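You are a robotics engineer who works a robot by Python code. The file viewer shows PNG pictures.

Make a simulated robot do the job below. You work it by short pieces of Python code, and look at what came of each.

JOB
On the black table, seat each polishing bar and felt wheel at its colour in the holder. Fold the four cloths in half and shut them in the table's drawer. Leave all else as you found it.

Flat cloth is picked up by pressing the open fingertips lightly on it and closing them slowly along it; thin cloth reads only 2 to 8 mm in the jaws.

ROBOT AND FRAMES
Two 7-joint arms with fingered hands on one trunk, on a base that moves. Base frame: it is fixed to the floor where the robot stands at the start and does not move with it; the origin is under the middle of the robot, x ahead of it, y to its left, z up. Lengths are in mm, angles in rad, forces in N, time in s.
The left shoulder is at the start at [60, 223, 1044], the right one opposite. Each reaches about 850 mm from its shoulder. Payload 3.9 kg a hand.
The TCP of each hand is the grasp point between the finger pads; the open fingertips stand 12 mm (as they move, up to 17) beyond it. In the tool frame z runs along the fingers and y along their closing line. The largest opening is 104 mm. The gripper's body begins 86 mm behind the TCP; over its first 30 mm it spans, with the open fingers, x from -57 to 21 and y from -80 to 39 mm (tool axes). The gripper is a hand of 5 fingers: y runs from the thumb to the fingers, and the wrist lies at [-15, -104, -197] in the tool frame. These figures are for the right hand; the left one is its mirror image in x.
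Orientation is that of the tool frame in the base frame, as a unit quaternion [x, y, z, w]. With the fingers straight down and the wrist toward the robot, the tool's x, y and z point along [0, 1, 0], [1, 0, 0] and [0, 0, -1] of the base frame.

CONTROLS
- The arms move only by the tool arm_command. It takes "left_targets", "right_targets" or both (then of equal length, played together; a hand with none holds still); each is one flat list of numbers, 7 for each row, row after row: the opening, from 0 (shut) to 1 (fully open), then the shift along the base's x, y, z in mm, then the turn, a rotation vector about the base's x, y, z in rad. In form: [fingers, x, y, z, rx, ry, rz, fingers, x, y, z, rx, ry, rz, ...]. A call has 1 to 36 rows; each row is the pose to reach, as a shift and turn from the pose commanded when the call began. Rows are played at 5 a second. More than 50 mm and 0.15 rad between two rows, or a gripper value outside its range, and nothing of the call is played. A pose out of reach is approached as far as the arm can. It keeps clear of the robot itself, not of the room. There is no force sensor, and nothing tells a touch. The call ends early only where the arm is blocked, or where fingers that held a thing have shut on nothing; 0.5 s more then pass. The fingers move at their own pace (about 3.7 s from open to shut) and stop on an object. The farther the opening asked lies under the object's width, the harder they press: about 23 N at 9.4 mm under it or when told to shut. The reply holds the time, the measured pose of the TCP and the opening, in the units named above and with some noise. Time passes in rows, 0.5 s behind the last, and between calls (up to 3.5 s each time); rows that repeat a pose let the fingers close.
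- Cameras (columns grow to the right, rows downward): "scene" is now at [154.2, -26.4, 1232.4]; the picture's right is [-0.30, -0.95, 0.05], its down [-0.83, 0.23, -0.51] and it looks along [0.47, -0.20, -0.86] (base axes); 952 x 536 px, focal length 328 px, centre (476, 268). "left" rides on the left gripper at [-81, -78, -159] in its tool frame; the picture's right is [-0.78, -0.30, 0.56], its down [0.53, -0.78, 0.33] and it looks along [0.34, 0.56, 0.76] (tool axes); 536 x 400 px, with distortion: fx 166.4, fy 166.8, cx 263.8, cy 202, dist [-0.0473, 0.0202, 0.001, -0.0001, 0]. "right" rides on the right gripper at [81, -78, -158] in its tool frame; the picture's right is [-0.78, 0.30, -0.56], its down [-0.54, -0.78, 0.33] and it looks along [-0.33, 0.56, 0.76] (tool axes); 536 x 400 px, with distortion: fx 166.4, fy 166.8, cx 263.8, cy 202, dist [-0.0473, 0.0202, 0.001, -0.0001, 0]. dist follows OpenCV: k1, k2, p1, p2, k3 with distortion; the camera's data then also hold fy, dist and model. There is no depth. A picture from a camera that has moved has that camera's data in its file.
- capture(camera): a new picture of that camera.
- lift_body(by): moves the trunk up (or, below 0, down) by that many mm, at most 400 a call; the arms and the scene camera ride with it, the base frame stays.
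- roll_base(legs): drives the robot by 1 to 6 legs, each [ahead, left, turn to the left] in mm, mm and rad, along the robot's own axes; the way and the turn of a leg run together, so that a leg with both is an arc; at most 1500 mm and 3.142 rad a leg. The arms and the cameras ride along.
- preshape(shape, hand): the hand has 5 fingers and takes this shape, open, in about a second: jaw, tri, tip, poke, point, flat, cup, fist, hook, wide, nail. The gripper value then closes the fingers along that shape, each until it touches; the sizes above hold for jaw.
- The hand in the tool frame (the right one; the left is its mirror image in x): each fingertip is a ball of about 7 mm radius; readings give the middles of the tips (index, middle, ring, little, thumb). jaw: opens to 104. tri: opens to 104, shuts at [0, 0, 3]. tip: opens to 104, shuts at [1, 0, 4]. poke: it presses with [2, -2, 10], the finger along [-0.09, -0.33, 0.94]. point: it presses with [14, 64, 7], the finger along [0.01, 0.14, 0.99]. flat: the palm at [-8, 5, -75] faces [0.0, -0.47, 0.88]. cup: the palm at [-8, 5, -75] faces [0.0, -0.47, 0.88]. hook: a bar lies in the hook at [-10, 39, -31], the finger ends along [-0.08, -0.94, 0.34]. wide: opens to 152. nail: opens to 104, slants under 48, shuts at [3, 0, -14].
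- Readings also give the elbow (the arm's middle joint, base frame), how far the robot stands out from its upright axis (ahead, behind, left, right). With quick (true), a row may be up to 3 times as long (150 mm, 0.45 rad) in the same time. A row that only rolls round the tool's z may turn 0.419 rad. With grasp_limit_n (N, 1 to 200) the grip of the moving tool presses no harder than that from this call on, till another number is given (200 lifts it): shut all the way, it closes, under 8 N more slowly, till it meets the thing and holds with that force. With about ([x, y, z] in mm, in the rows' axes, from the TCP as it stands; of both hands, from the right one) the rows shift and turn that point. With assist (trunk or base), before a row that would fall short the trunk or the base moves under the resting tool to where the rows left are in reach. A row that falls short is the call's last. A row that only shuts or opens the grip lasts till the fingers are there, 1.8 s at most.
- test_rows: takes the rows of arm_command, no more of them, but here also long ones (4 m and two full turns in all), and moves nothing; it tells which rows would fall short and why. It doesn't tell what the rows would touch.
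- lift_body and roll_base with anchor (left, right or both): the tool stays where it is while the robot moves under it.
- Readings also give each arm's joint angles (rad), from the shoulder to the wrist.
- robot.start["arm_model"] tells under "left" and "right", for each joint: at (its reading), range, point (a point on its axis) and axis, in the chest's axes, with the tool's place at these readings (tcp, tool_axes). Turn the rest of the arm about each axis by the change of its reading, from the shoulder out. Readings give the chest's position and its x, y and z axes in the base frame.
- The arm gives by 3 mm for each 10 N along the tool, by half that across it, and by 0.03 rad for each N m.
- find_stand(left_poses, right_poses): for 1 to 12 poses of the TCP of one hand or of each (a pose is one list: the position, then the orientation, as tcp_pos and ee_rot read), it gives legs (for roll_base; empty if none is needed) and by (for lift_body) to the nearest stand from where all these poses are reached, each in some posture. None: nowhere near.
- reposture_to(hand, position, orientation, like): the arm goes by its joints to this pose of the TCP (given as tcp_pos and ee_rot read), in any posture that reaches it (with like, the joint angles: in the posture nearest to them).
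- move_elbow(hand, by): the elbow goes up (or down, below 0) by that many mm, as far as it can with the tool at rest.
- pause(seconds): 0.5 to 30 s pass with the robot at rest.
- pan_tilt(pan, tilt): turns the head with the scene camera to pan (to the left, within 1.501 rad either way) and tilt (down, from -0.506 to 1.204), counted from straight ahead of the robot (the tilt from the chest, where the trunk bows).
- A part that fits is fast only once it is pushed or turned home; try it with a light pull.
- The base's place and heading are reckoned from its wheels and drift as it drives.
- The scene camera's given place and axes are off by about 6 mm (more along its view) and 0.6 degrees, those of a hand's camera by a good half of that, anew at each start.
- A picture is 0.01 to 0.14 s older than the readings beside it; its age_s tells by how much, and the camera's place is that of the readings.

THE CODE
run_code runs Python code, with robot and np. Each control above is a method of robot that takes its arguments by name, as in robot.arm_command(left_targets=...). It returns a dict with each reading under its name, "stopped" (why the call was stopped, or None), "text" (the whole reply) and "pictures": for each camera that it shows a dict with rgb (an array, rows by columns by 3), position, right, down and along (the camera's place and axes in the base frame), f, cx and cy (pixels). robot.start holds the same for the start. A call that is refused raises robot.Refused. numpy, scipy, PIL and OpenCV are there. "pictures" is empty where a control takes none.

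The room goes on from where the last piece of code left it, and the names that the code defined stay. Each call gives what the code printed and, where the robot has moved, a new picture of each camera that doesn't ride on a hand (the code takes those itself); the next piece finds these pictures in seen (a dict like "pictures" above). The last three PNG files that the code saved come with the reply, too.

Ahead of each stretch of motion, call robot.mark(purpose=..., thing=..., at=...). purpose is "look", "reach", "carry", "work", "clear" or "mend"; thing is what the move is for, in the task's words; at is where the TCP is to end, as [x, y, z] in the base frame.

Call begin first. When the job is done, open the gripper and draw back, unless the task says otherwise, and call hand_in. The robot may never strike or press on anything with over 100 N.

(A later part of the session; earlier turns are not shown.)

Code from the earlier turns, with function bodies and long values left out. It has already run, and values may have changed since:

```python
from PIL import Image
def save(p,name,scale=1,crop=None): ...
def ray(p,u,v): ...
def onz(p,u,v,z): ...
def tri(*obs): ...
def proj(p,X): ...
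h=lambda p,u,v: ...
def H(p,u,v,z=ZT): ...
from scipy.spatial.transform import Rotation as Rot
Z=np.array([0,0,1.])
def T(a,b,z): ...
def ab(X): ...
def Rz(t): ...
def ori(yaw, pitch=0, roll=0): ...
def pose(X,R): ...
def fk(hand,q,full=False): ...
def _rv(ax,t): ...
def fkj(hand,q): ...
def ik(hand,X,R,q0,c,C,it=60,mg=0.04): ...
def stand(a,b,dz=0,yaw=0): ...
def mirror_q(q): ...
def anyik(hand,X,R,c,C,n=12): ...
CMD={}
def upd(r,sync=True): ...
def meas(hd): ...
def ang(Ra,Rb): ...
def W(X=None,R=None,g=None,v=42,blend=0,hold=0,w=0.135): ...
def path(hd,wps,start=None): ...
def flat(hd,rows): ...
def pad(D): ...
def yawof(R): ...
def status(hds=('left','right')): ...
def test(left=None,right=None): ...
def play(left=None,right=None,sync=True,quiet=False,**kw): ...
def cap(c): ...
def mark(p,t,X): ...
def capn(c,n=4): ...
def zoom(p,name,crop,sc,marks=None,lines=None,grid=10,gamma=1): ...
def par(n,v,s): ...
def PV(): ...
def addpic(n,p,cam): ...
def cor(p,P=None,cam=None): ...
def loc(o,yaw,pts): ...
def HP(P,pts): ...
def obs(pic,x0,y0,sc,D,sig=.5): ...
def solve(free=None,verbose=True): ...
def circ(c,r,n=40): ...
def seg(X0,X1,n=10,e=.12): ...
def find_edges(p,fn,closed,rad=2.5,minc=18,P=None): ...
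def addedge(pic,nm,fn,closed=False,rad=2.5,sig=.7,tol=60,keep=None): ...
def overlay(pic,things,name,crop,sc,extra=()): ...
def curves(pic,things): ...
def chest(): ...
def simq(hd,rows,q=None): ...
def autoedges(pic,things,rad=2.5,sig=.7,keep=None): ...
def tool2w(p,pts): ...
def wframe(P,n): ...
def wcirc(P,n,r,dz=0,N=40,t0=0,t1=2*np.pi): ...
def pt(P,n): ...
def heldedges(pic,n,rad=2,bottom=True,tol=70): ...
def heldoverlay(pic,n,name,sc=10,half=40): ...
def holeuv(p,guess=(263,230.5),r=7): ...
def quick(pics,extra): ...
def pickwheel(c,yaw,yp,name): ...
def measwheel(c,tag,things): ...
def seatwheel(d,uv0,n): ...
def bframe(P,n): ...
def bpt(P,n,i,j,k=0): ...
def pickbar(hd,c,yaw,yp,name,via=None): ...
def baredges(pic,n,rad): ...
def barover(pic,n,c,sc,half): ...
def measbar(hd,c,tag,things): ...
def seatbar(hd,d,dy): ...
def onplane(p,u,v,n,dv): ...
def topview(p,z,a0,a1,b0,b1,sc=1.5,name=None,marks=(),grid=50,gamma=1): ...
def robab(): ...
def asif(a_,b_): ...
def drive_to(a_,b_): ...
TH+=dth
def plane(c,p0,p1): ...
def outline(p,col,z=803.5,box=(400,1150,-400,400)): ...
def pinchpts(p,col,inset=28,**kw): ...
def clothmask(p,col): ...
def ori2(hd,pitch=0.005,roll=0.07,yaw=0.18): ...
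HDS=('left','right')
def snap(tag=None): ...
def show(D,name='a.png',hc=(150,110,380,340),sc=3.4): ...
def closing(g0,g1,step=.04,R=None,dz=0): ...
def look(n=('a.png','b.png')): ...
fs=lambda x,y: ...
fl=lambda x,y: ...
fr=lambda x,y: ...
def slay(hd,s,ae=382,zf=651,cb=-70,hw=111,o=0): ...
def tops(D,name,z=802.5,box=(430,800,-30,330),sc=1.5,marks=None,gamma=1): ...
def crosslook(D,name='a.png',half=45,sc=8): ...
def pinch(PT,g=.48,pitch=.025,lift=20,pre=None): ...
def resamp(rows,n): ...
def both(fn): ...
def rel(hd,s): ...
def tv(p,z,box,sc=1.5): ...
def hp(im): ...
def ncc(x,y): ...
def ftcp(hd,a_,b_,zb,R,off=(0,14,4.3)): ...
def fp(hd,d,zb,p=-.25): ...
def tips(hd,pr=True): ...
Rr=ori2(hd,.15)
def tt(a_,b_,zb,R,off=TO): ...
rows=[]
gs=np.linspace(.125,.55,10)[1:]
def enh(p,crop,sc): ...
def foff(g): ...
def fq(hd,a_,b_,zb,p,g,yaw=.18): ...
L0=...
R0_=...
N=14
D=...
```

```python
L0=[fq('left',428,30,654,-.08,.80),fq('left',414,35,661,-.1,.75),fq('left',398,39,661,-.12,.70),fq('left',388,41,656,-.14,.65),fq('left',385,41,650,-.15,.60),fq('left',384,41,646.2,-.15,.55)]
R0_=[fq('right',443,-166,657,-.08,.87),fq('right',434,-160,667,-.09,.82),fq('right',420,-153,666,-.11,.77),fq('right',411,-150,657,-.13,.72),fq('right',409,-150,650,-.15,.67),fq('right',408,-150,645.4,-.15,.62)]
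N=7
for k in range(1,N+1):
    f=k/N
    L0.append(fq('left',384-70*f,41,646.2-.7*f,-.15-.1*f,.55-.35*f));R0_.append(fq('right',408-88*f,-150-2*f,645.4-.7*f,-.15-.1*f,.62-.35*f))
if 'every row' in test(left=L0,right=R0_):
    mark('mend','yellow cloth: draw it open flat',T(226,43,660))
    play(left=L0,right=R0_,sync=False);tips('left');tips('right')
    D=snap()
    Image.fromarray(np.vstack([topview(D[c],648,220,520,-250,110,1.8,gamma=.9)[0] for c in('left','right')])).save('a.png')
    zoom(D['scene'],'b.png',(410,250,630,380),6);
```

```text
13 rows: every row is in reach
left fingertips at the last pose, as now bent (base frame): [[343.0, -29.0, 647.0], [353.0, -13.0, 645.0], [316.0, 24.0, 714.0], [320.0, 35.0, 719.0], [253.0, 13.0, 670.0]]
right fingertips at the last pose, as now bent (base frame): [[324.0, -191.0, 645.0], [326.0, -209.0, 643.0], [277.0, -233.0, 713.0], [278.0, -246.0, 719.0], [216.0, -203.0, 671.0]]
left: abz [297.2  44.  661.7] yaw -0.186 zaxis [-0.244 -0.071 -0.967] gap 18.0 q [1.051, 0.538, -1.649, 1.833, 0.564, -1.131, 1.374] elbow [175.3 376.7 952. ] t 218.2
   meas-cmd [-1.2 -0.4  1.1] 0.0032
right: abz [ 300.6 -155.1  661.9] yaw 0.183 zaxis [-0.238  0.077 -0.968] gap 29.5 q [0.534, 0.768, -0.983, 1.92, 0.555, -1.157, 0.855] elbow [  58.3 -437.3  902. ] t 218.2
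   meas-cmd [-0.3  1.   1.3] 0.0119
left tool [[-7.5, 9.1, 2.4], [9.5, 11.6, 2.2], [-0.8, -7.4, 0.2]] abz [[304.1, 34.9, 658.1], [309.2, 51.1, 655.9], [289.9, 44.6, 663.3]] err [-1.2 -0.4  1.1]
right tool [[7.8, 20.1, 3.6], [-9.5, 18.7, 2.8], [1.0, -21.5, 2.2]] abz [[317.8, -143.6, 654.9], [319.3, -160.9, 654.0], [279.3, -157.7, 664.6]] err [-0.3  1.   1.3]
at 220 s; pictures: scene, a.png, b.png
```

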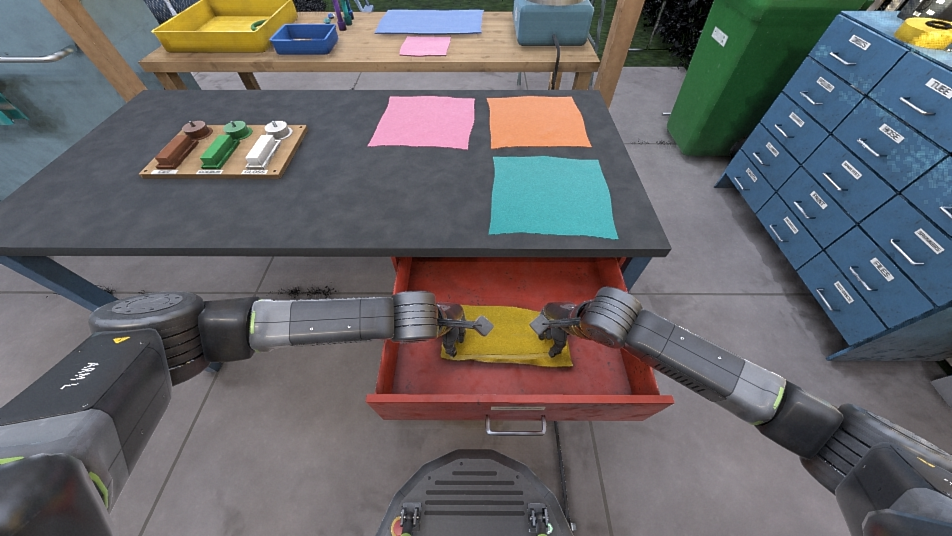

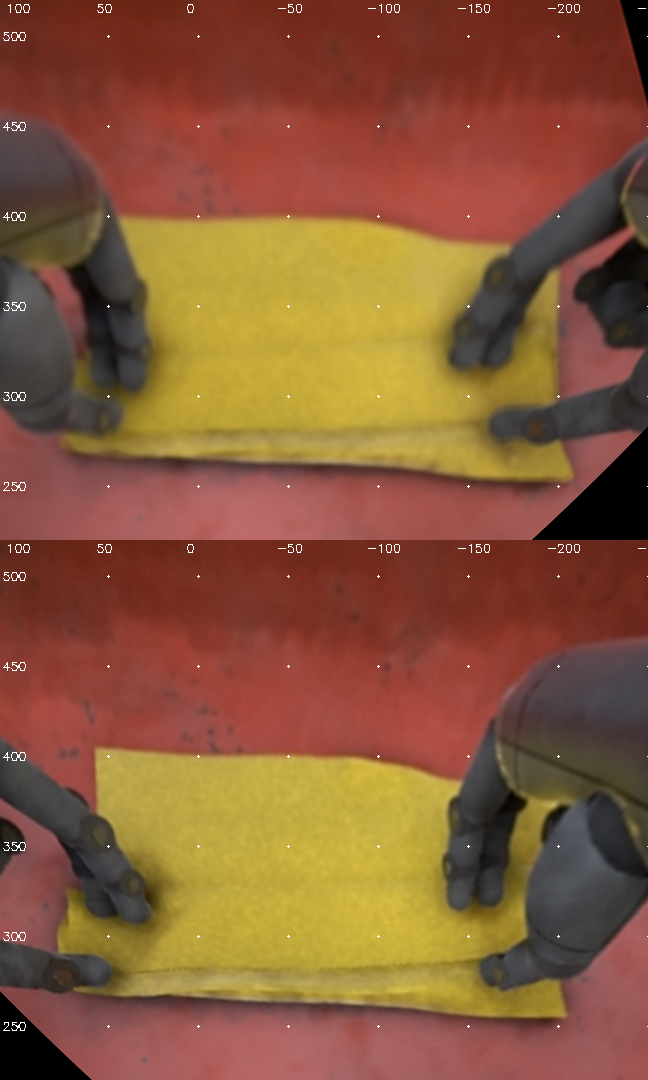

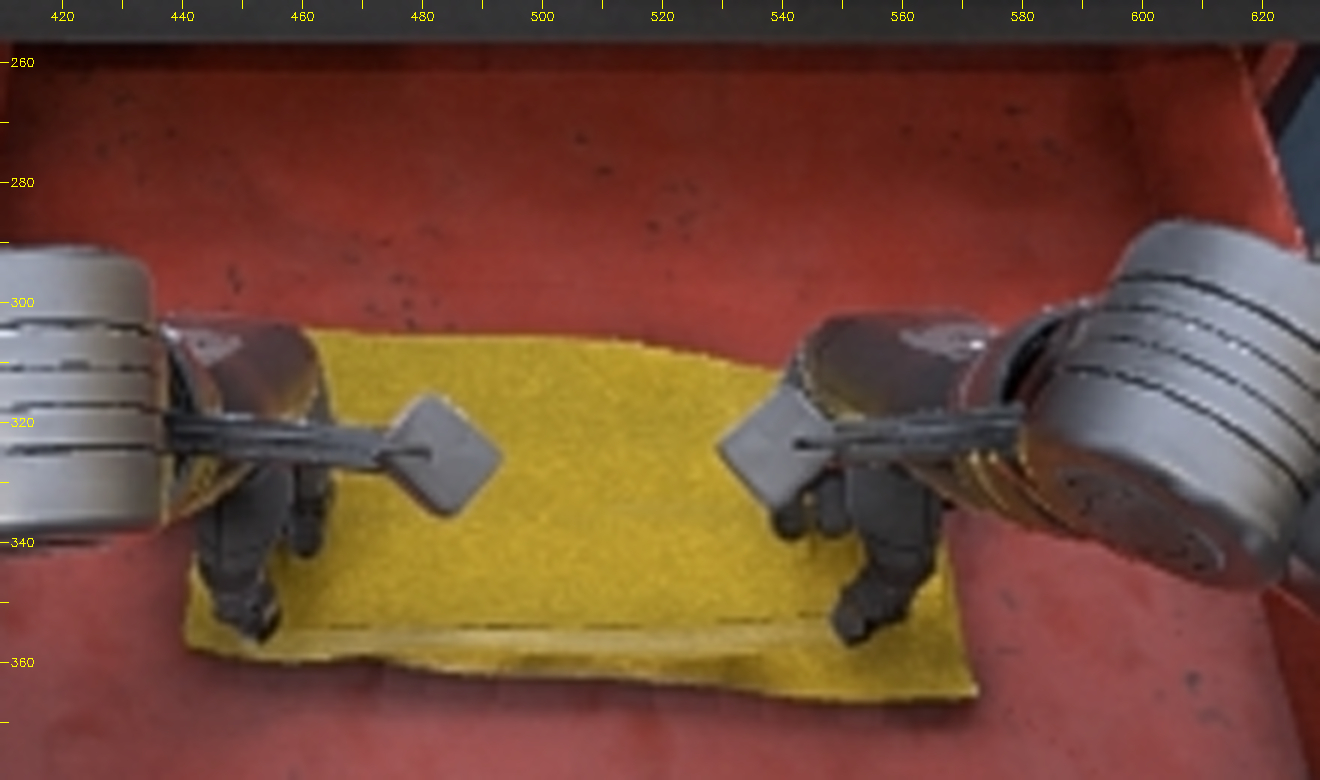

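```python
def spread(hd,at,af,bc,zb,pitch=0.0,lat=13.,roll=.07):
    # thumb at depth at, fingers at depth af; thumb stands 'lat' mm outboard of the fingers; zb = bottom of the lowest finger
    s_=np.hypot(af-at,lat);g=float(np.clip((s_-15)/106,0,1));yaw=np.arctan2(lat,af-at)
    R_k=ori2(hd,pitch,roll,yaw);return (T((at+af)/2,bc,zb+7+4.1+9*roll),R_k,g)
BC={'left':50,'right':-158};ZB={'left':644.6,'right':643.8}
S0={'left':(298,343),'right':(303,348)};S1={'left':(266,386),'right':(258,378)}
rows={}
for hd in HDS:
    X,R=CMD[hd];r0=spread(hd,*S0[hd],BC[hd],ZB[hd]+9)
    rw=path(hd,[W(X+Z*7,None,r0[2],v=7,blend=3),W(r0[0],r0[1],v=12,w=.09,blend=3),W(r0[0]-Z*9,v=3.5)])
    rows[hd]=rw
n=max(len(v) for v in rows.values());rows={k:v+[v[-1]]*(n-len(v)) for k,v in rows.items()}
N=14
for hd in HDS:
    for k in range(1,N+1):
        f=k/N;at,af=np.array(S0[hd])*(1-f)+np.array(S1[hd])*f;rows[hd].append(spread(hd,at,af,BC[hd],ZB[hd]))
if 'every row' in test(**rows):
    play(**rows,sync=False);tips('left');tips('right')
    D=snap()
    Image.fromarray(np.vstack([topview(D[c],648,190,490,-250,110,1.8,gamma=.9)[0] for c in('left','right')])).save('a.png')
    zoom(D['scene'],'b.png',(410,270,630,400),6);
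```

```text
21 rows: every row is in reach
left fingertips at the last pose, as now bent (base frame): [[343.0, -16.0, 654.0], [348.0, 1.0, 654.0], [329.0, 27.0, 711.0], [331.0, 39.0, 716.0], [310.0, 2.0, 654.0]]
right fingertips at the last pose, as now bent (base frame): [[310.0, -199.0, 653.0], [309.0, -215.0, 652.0], [279.0, -235.0, 709.0], [277.0, -247.0, 715.0], [266.0, -205.0, 653.0]]
left: abz [324.3  50.1 657.3] yaw -0.108 zaxis [ 0.003 -0.066 -0.998] gap 96.8 q [0.97, 0.536, -1.66, 1.848, 0.192, -1.182, 1.545] elbow [161.3 375.4 934. ] t 224.3
   meas-cmd [-1.7  0.1  1. ] 0.0048
right: abz [ 316.8 -157.5  656.6] yaw 0.110 zaxis [ 0.001  0.074 -0.997] gap 97.2 q [0.382, 0.75, -0.927, 1.963, 0.187, -1.052, 0.993] elbow [  25.3 -433.5  884. ] t 224.3
   meas-cmd [-1.2  0.5  1.1] 0.0051
left tool [[-8.3, 56.4, 2.9], [8.3, 60.7, 3.9], [-0.4, -62.3, 0.5]] abz [[379.4, 35.6, 655.5], [385.5, 51.5, 653.5], [262.3, 56.4, 656.2]] err [-1.7  0.1  1. ]
right tool [[8.6, 56.6, 3.5], [-8.9, 58.7, 4.2], [1.3, -60.8, 0.7]] abz [[372.1, -142.5, 654.3], [376.1, -159.6, 652.3], [256.2, -162.9, 655.4]] err [-1.2  0.5  1.1]
at 224 s; pictures: scene, a.png, b.png
```

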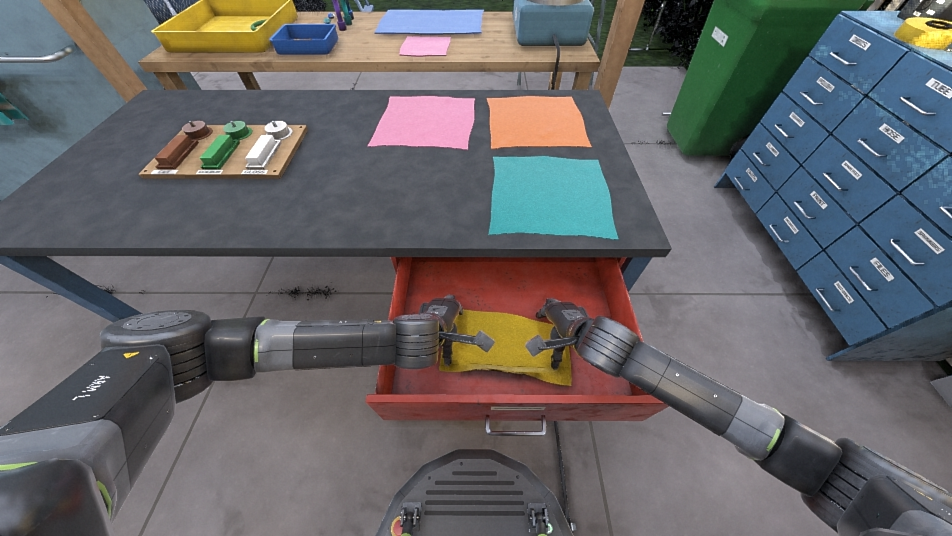

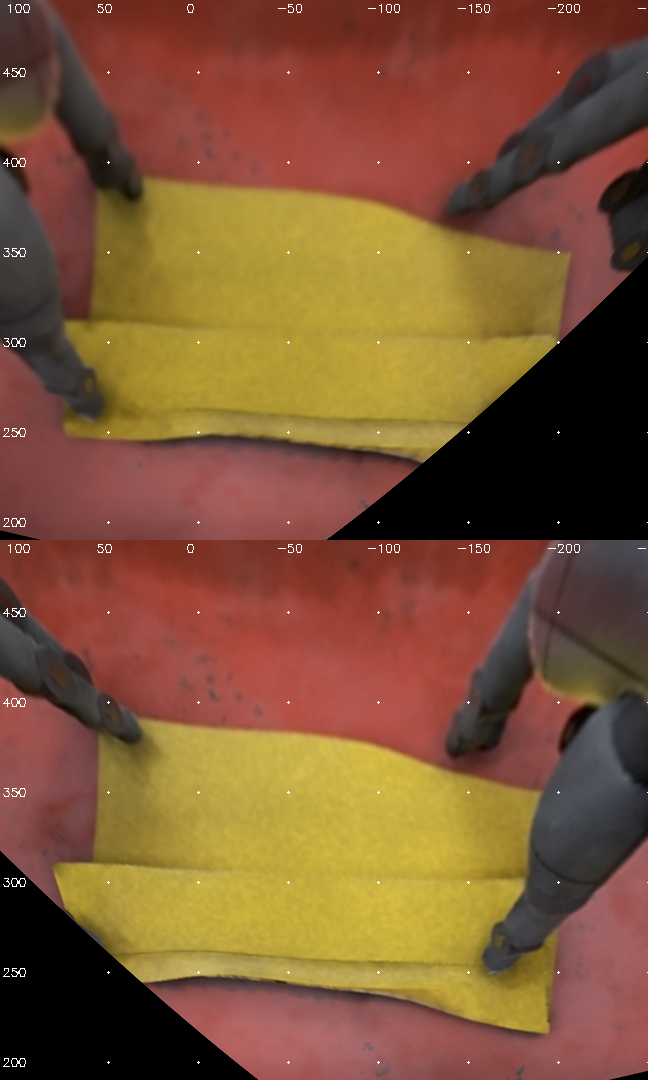

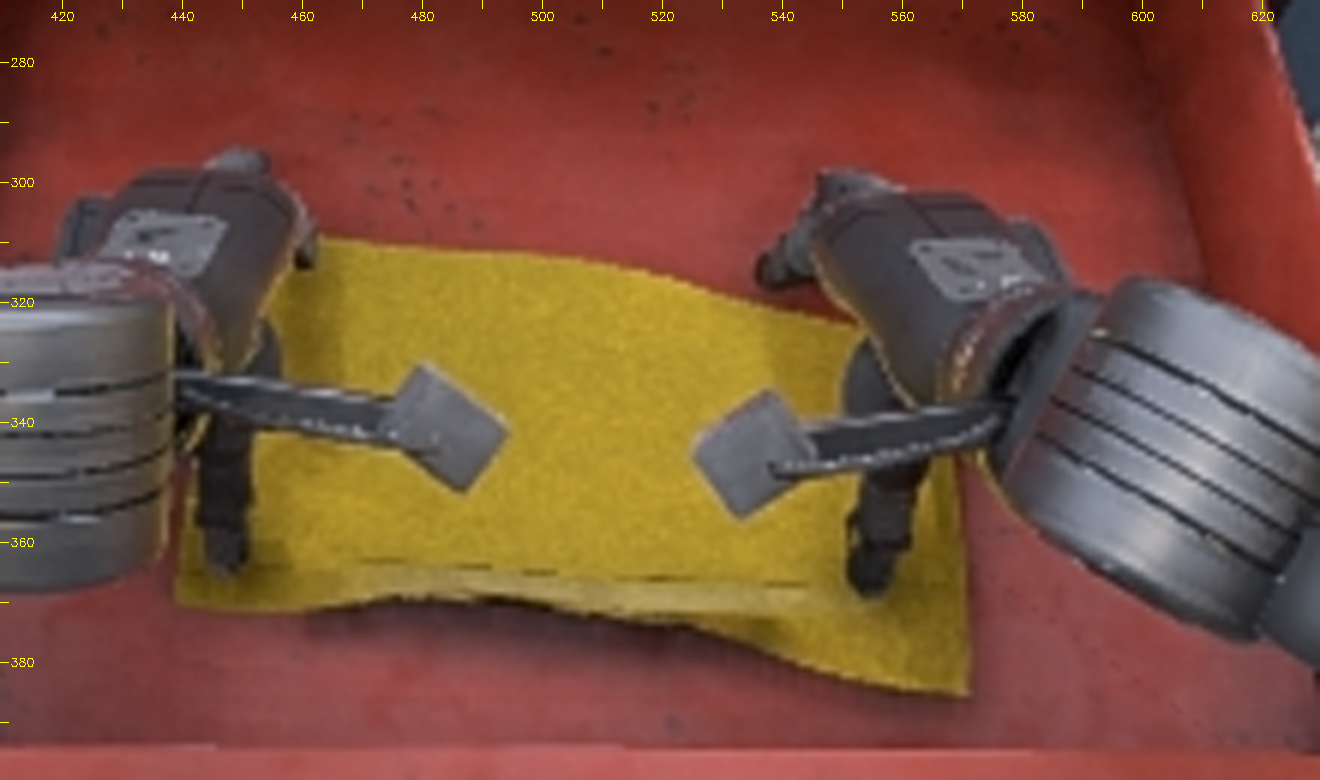

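```python
YW=1.03
def ori3(hd,yaw=YW,pitch=.017,tilt=0.):
    s=1 if hd=='left' else -1
    return Rz(TH)@Rot.from_rotvec([0,-tilt,0]).as_matrix()@Rz(-TH)@ori(-s*yaw,pitch,0)
FC={'left':(373,-8),'right':(345,-140)};ZB={'left':643.6,'right':642.9}
def cp(hd,y,zb):
    R_k=ori3(hd);return T(*FC[hd],zb+7+3.6)-R_k[:,1]*np.array([1,1,0])*y
rows=both(lambda hd,s:[W(CMD[hd][0]+Z*14,None,.46,v=10,blend=6),W(cp(hd,32,672),ori3(hd),.46,v=14,w=.125,blend=8),W(cp(hd,32,652),v=8,blend=3),W(cp(hd,32,ZB[hd]),v=3)])
ext={hd:rows[hd]+[(cp(hd,7,ZB[hd]-1.5),ori3(hd),0),(cp(hd,7,700),ori3(hd),0)]+[(T(300,-70+s*75,z_),ori3(hd),0) for z_ in(800,920)]+[(T(410,-70+s*75,910),ori3(hd),0),(T(255,-70+s*75,750),ori3(hd,tilt=-.2),0),(T(385,-70+s*75,665),ori3(hd),0)] for hd,s in(('left',1),('right',-1))}
t=test(**ext)
```

```text
21 rows: every row is in reach
left fingertips at the last pose, as now bent (base frame): [[393.0, -111.0, 663.0], [411.0, -110.0, 663.0], [400.0, -40.0, 722.0], [411.0, -34.0, 728.0], [357.0, 0.0, 664.0]]
right fingertips at the last pose, as now bent (base frame): [[386.0, -156.0, 662.0], [401.0, -165.0, 662.0], [370.0, -227.0, 720.0], [379.0, -235.0, 727.0], [318.0, -250.0, 663.0]]
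at 224 s; pictures: scene
```

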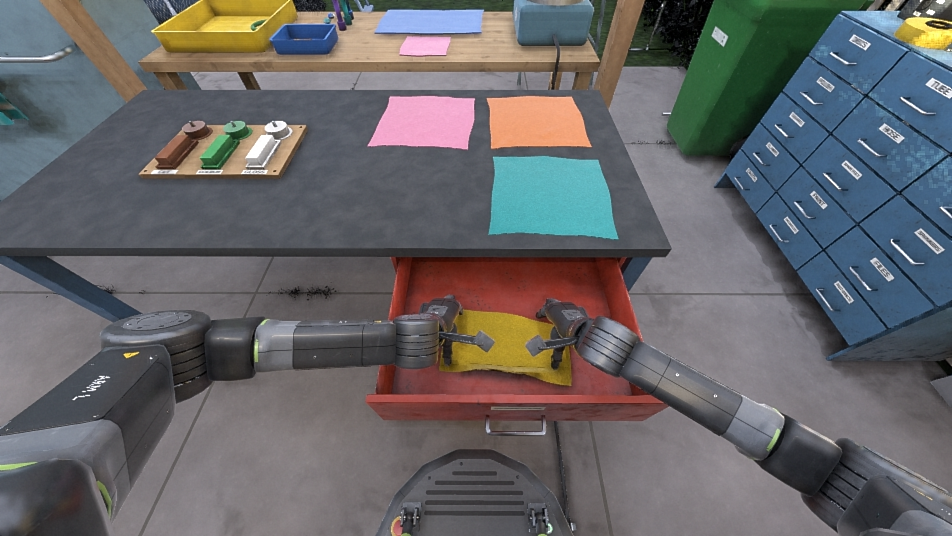

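```python
mark('reach','yellow cloth: its two tail corners',rows['left'][-1][0])
play(**rows,sync=False);tips('left');tips('right')
D=snap()
Image.fromarray(np.hstack([zoom(D['left'],None,(170,60,430,320),3,gamma=.9),zoom(D['right'],None,(106,60,366,320),3,gamma=.9)])).save('a.png')
mk=[q for hd in HDS for q in tips(hd,False)]
Image.fromarray(np.vstack([topview(D[c],647,200,430,-250,110,2.2,gamma=.9,marks=mk)[0] for c in('left','right')])).save('b.png')
```

```text
left: abz [355.9  18.3 657.8] yaw -1.027 zaxis [ 0.011 -0.013 -1.   ] gap 47.9 q [1.36, 0.456, -2.039, 1.583, 0.806, -0.384, 0.613] elbow [ 223.5  354.1 1023. ] t 227.8
   meas-cmd [-0.6 -1.1  3.6] 0.0042
right: abz [ 328.1 -167.5  657.4] yaw 1.030 zaxis [ 0.007  0.017 -1.   ] gap 47.5 q [0.794, 0.913, -1.292, 1.733, 1.187, -0.602, -0.309] elbow [  85.6 -468.4  960. ] t 227.8
   meas-cmd [-0.4 -0.   3.9] 0.0027
left tool [[-8.6, 31.2, 3.6], [8.7, 31.3, 3.4], [-0.4, -31.9, 3.4]] abz [[364.7, -12.9, 654.7], [379.6, -4.0, 655.0], [339.1, 45.4, 653.9]] err [-0.6 -1.1  3.6]
right tool [[8.6, 30.8, 4.6], [-8.6, 31.1, 4.0], [-0.1, -31.7, 2.7]] abz [[336.6, -136.5, 653.4], [351.5, -145.2, 653.9], [311.9, -194.6, 654.1]] err [-0.4 -0.   3.9]
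at 228 s; pictures: scene, a.png, b.png
```

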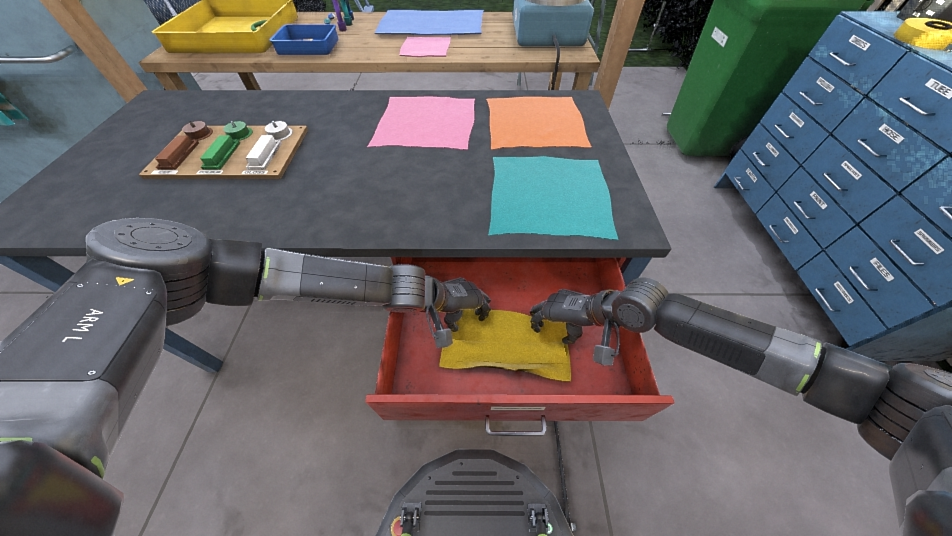

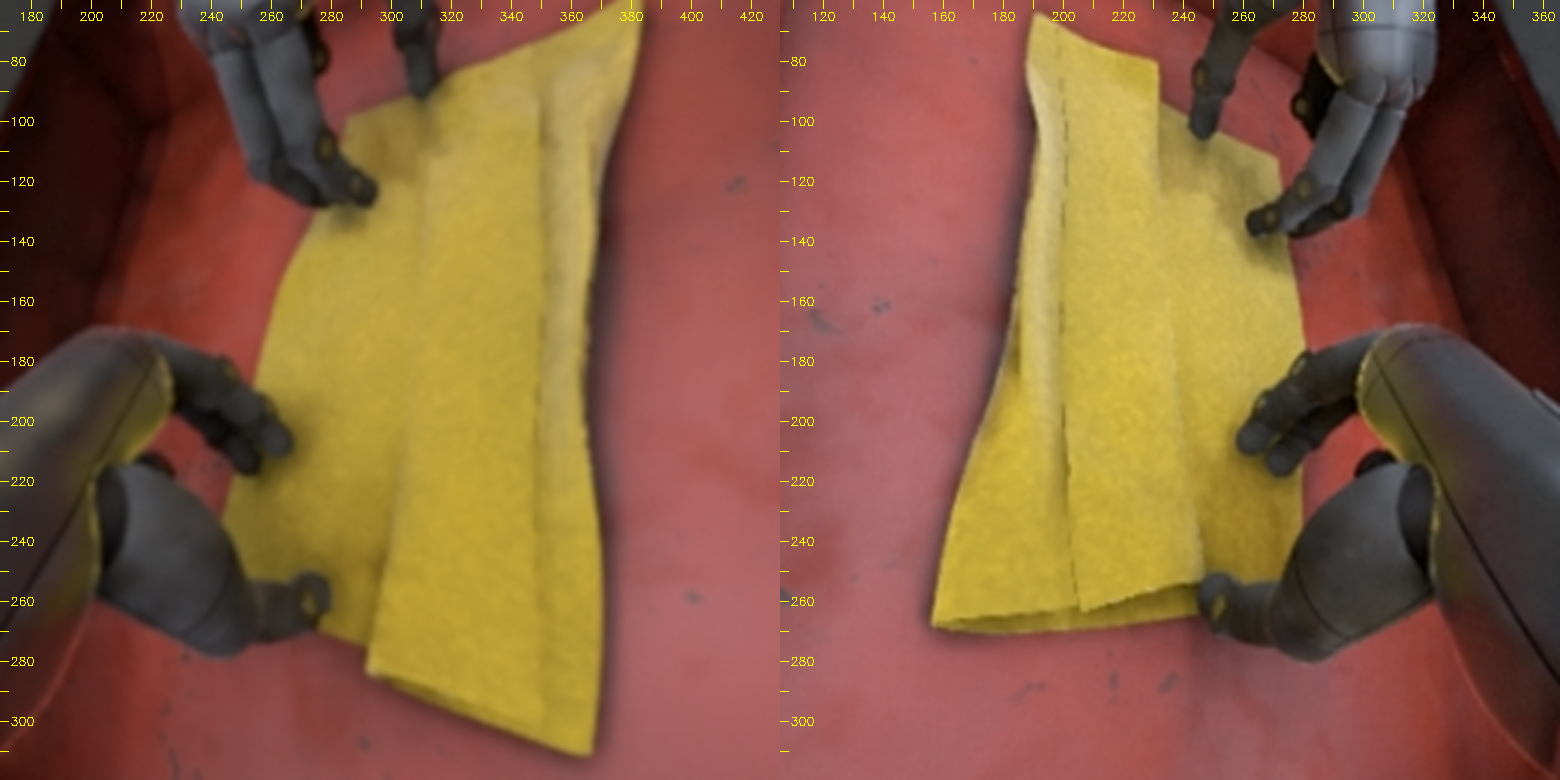

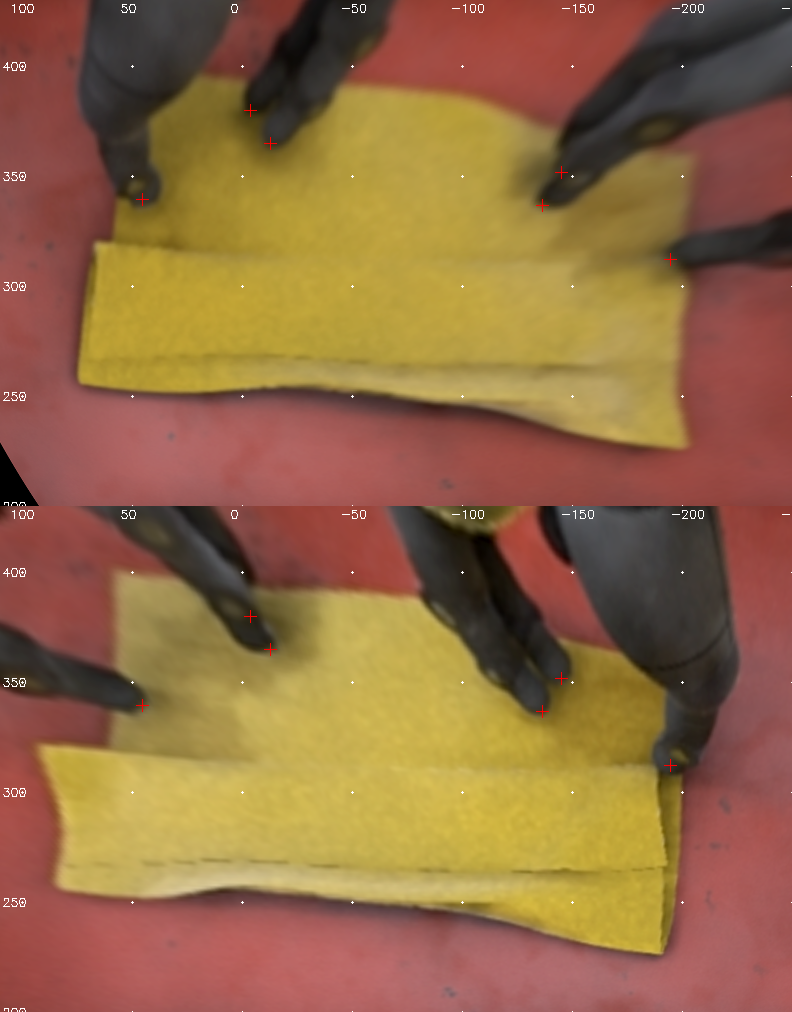

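```python
FC={'left':(382,-8),'right':(354,-140)};ZB={'left':644.6,'right':644.0}
rows={hd:[(CMD[hd][0]+Z*9,ori3(hd),.46),(cp(hd,32,ZB[hd]+8),ori3(hd),.46),(cp(hd,32,ZB[hd]+3),ori3(hd),.46),(cp(hd,32,ZB[hd]),ori3(hd),.46)] for hd in HDS}
for hd in HDS:
    for k in range(1,11):
        rows[hd].append((cp(hd,max(7.5,32-2.8*k),ZB[hd]-.12*k),ori3(hd),0))
    rows[hd]+=[rows[hd][-1]]
mark('work','yellow cloth: pinch its tail corners',rows['left'][-1][0])
r=play(**rows,sync=False);tips('left');tips('right')
D=snap()
Image.fromarray(np.hstack([zoom(D['left'],None,(170,60,430,320),3,gamma=.9),zoom(D['right'],None,(106,60,366,320),3,gamma=.9)])).save('a.png')
zoom(D['scene'],'b.png',(410,270,630,400),6);
```

```text
left: abz [377.9  -3.1 658.3] yaw -1.029 zaxis [ 0.014 -0.014 -1.   ] gap 0.0 q [1.391, 0.361, -2.07, 1.473, 0.925, -0.344, 0.56] elbow [ 236.4  324.7 1029. ] t 231.4
   meas-cmd [-0.2 -1.6  4.3] 0.0051
right: abz [ 350.2 -146.3  657.4] yaw 1.030 zaxis [ 0.009  0.017 -1.   ] gap 0.0 q [0.826, 0.829, -1.285, 1.662, 1.185, -0.635, -0.307] elbow [ 103.8 -449.2  950. ] t 231.4
   meas-cmd [0.1 0.2 4. ] 0.002
left tool [[-7.3, 0.8, 4.8], [8.0, 0.2, 5.8], [0.3, -11.5, 4.1]] abz [[372.1, -7.7, 653.5], [384.9, 0.7, 652.5], [372.3, 6.8, 654.0]] err [-0.2 -1.6  4.3]
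right tool [[9.8, -3.4, 1.5], [-8.7, -0.9, 4.5], [0.6, -3.9, 2.8]] abz [[340.1, -144.1, 655.8], [357.3, -151.4, 652.9], [347.7, -149.3, 654.5]] err [0.1 0.2 4. ]
at 232 s; pictures: scene, a.png, b.png
```

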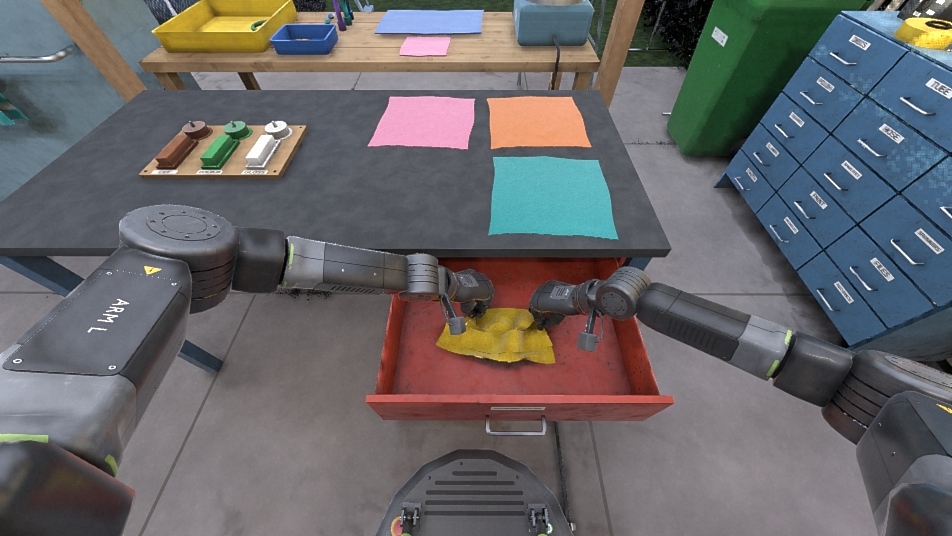

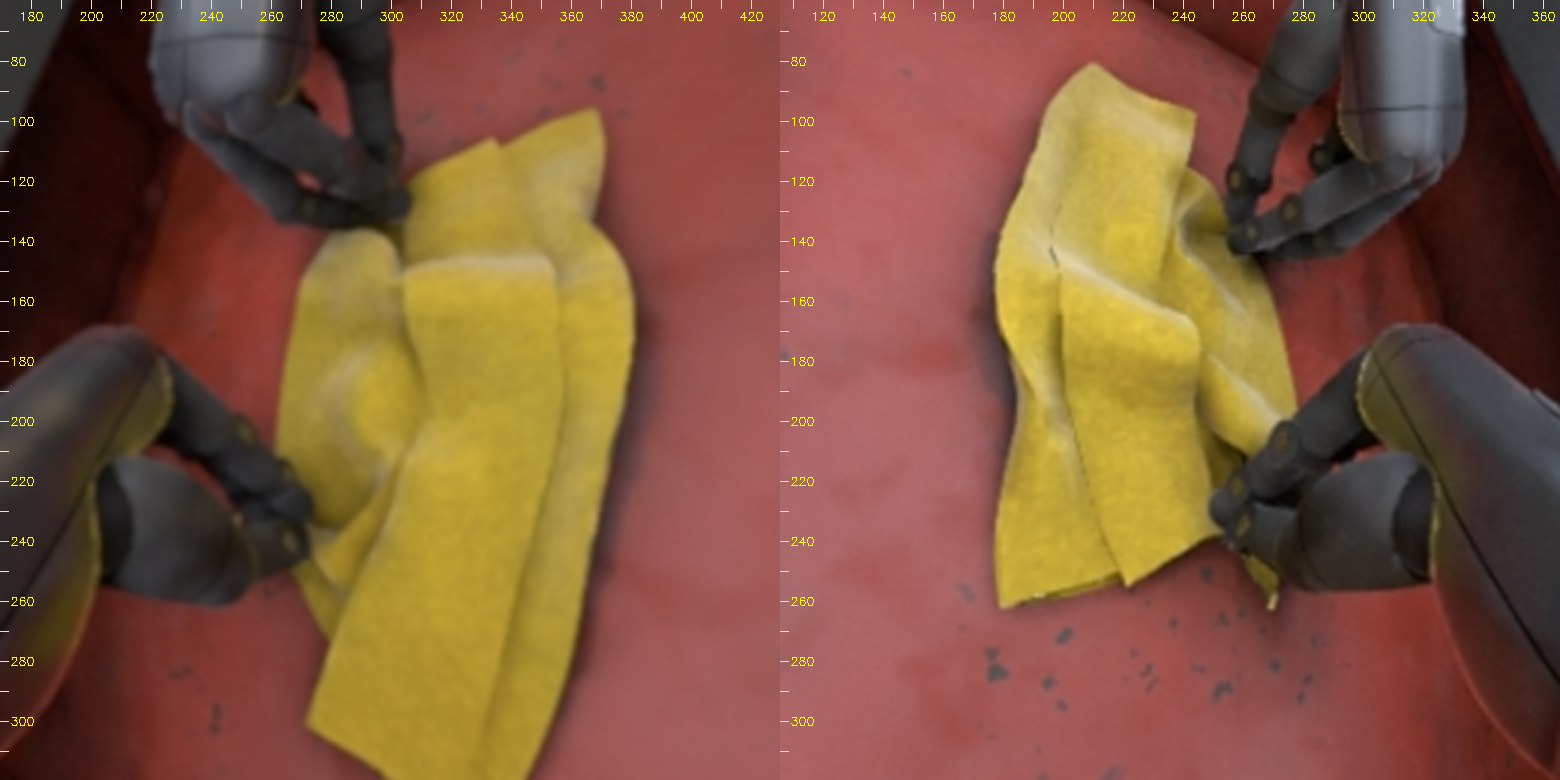

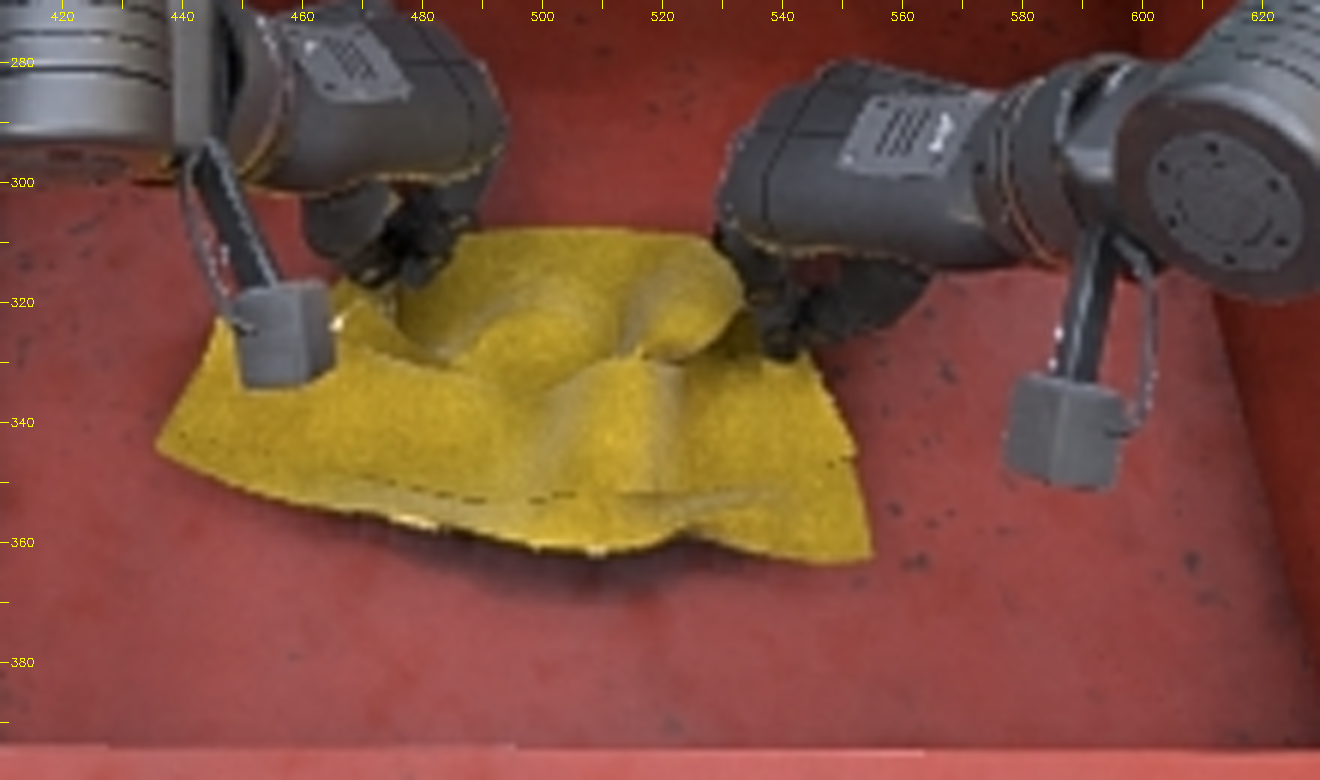

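```python
D={c:capn(c,4) for c in('scene','left','right')}
for c in D:D[c]['cam']=c
Image.fromarray(np.vstack([np.hstack([zoom(D['left'],None,(235,195,335,285),7.5,gamma=.7),zoom(D['right'],None,(205,100,305,190),7.5,gamma=.7)]),np.hstack([zoom(D['left'],None,(250,90,350,180),7.5,gamma=.7),zoom(D['right'],None,(205,190,305,280),7.5,gamma=.7)])])).save('a.png')
```

```text
at 232 s; pictures: a.png
```

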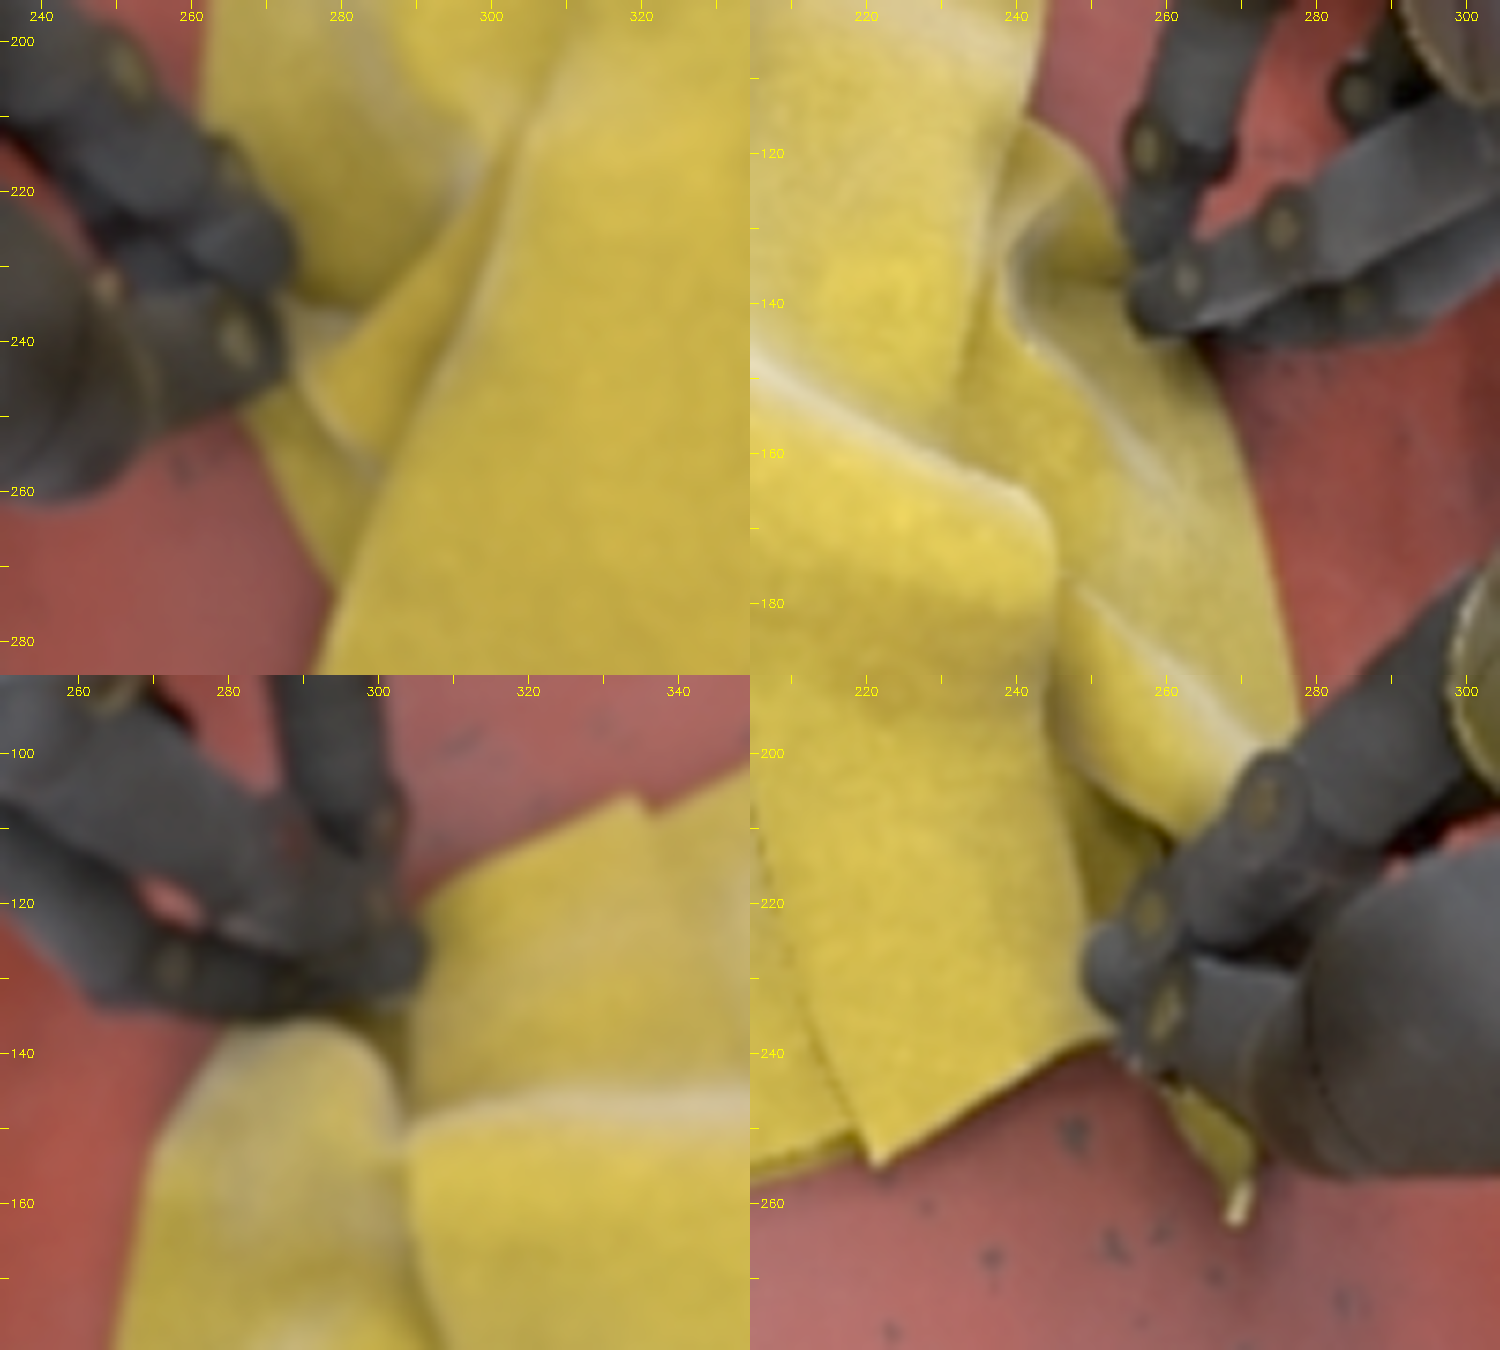

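```python
P0={hd:ab(CMD[hd][0]) for hd in HDS};DB={'left':40,'right':-28};DA={'left':0,'right':12}
rows=both(lambda hd,s:[W(T(P0[hd][0]+DA[hd],P0[hd][1]+DB[hd],P0[hd][2]+1.5),v=7),W(T(P0[hd][0]+DA[hd],P0[hd][1]+DB[hd],P0[hd][2]+20),v=7)])
r=play(**rows,sync=False);tips('left');tips('right')
D=snap()
Image.fromarray(np.hstack([zoom(D['left'],None,(170,60,430,320),3,gamma=.9),zoom(D['right'],None,(106,60,366,320),3,gamma=.9)])).save('a.png')
zoom(D['scene'],'b.png',(410,270,630,400),6);
```

```text
left: abz [376.9  37.4 675.2] yaw -1.027 zaxis [ 0.012 -0.015 -1.   ] gap 0.0 q [1.475, 0.463, -2.138, 1.571, 0.951, -0.3, 0.55] elbow [ 231.1  357.3 1055. ] t 233.9
   meas-cmd [-1.2 -1.   1.2] 0.0044
right: abz [ 361.4 -174.4  673.9] yaw 1.033 zaxis [ 0.008  0.019 -1.   ] gap 0.0 q [0.853, 0.885, -1.262, 1.656, 1.311, -0.658, -0.415] elbow [  99.9 -463.   965. ] t 233.9
   meas-cmd [-0.7 -0.   0.5] 0.0051
left tool [[-7.3, 0.8, 4.8], [8.0, 0.2, 5.8], [0.4, -10.2, 3.9]] abz [[371.2, 32.9, 670.4], [384.0, 41.3, 669.4], [372.1, 46.3, 671.1]] err [-1.2 -1.   1.2]
right tool [[8.1, 3.5, 3.8], [-8.5, 2.2, 2.7], [0.2, -2.6, 2.3]] abz [[356.3, -167.2, 670.2], [369.9, -176.9, 671.2], [360.0, -176.5, 671.5]] err [-0.7 -0.   0.5]
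at 234 s; pictures: scene, a.png, b.png
```

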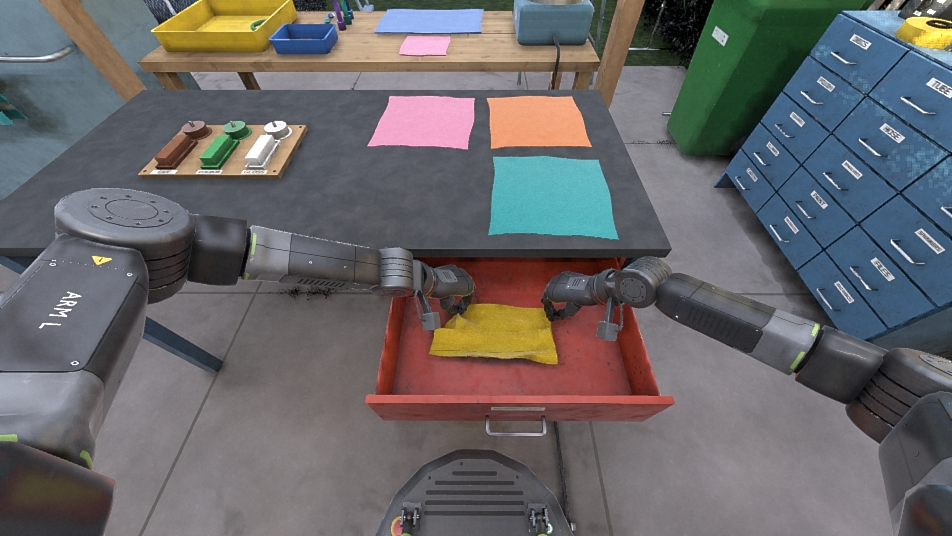

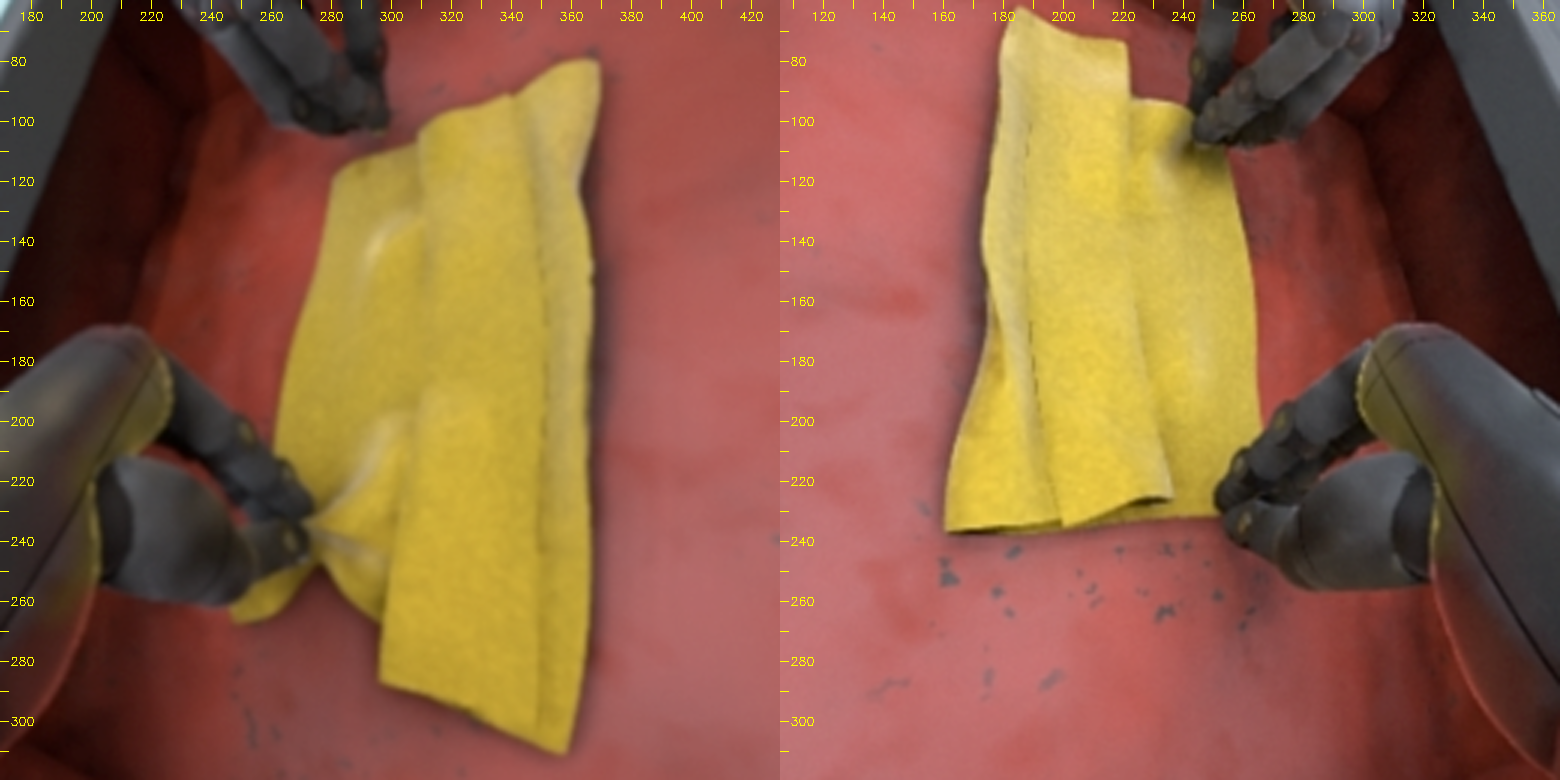

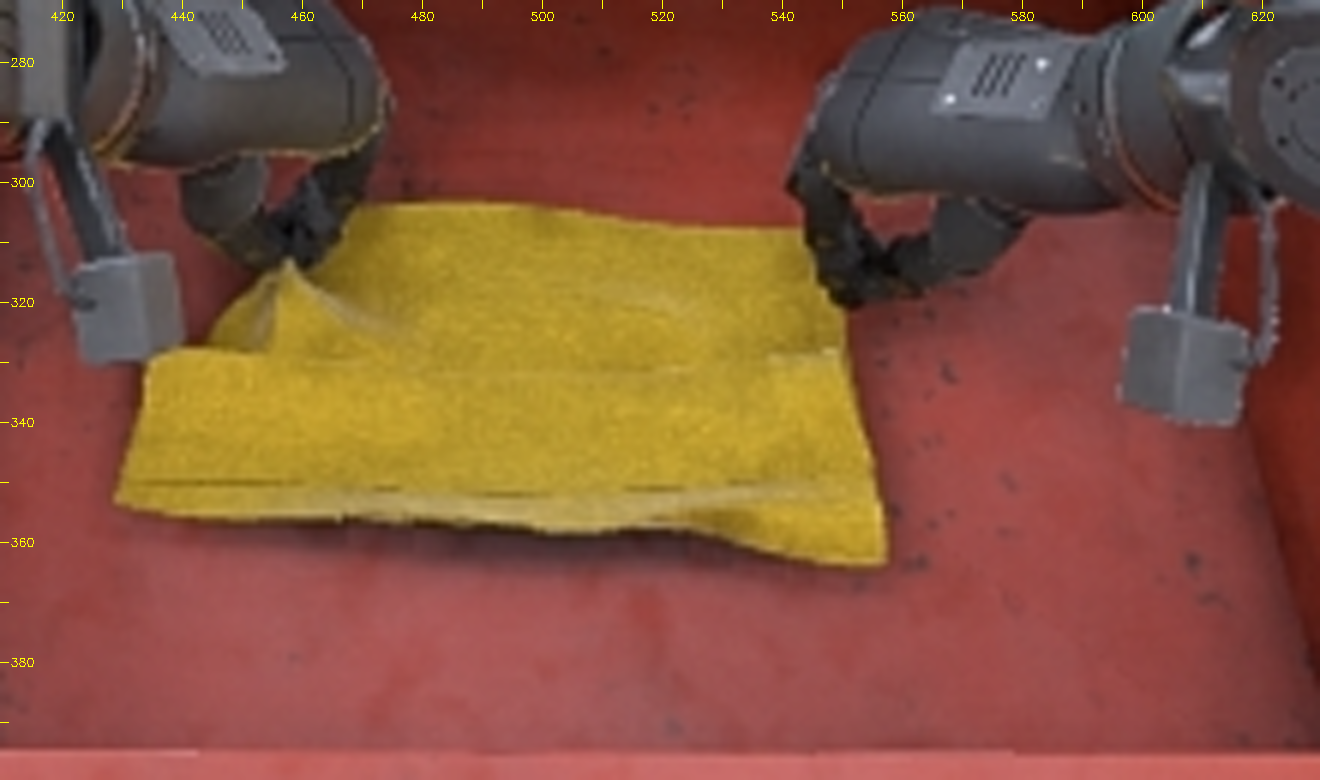

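```python
mk=[q for hd in HDS for q in tips(hd,False)]
Image.fromarray(np.vstack([topview(D[c],647,230,440,-230,130,2.4,gamma=.9,marks=mk)[0] for c in('left','right')])).save('a.png')
topview(D['scene'],647,230,440,-230,130,2.4,gamma=.9,marks=mk,name='b.png');
```

```text
at 234 s; pictures: a.png, b.png
```

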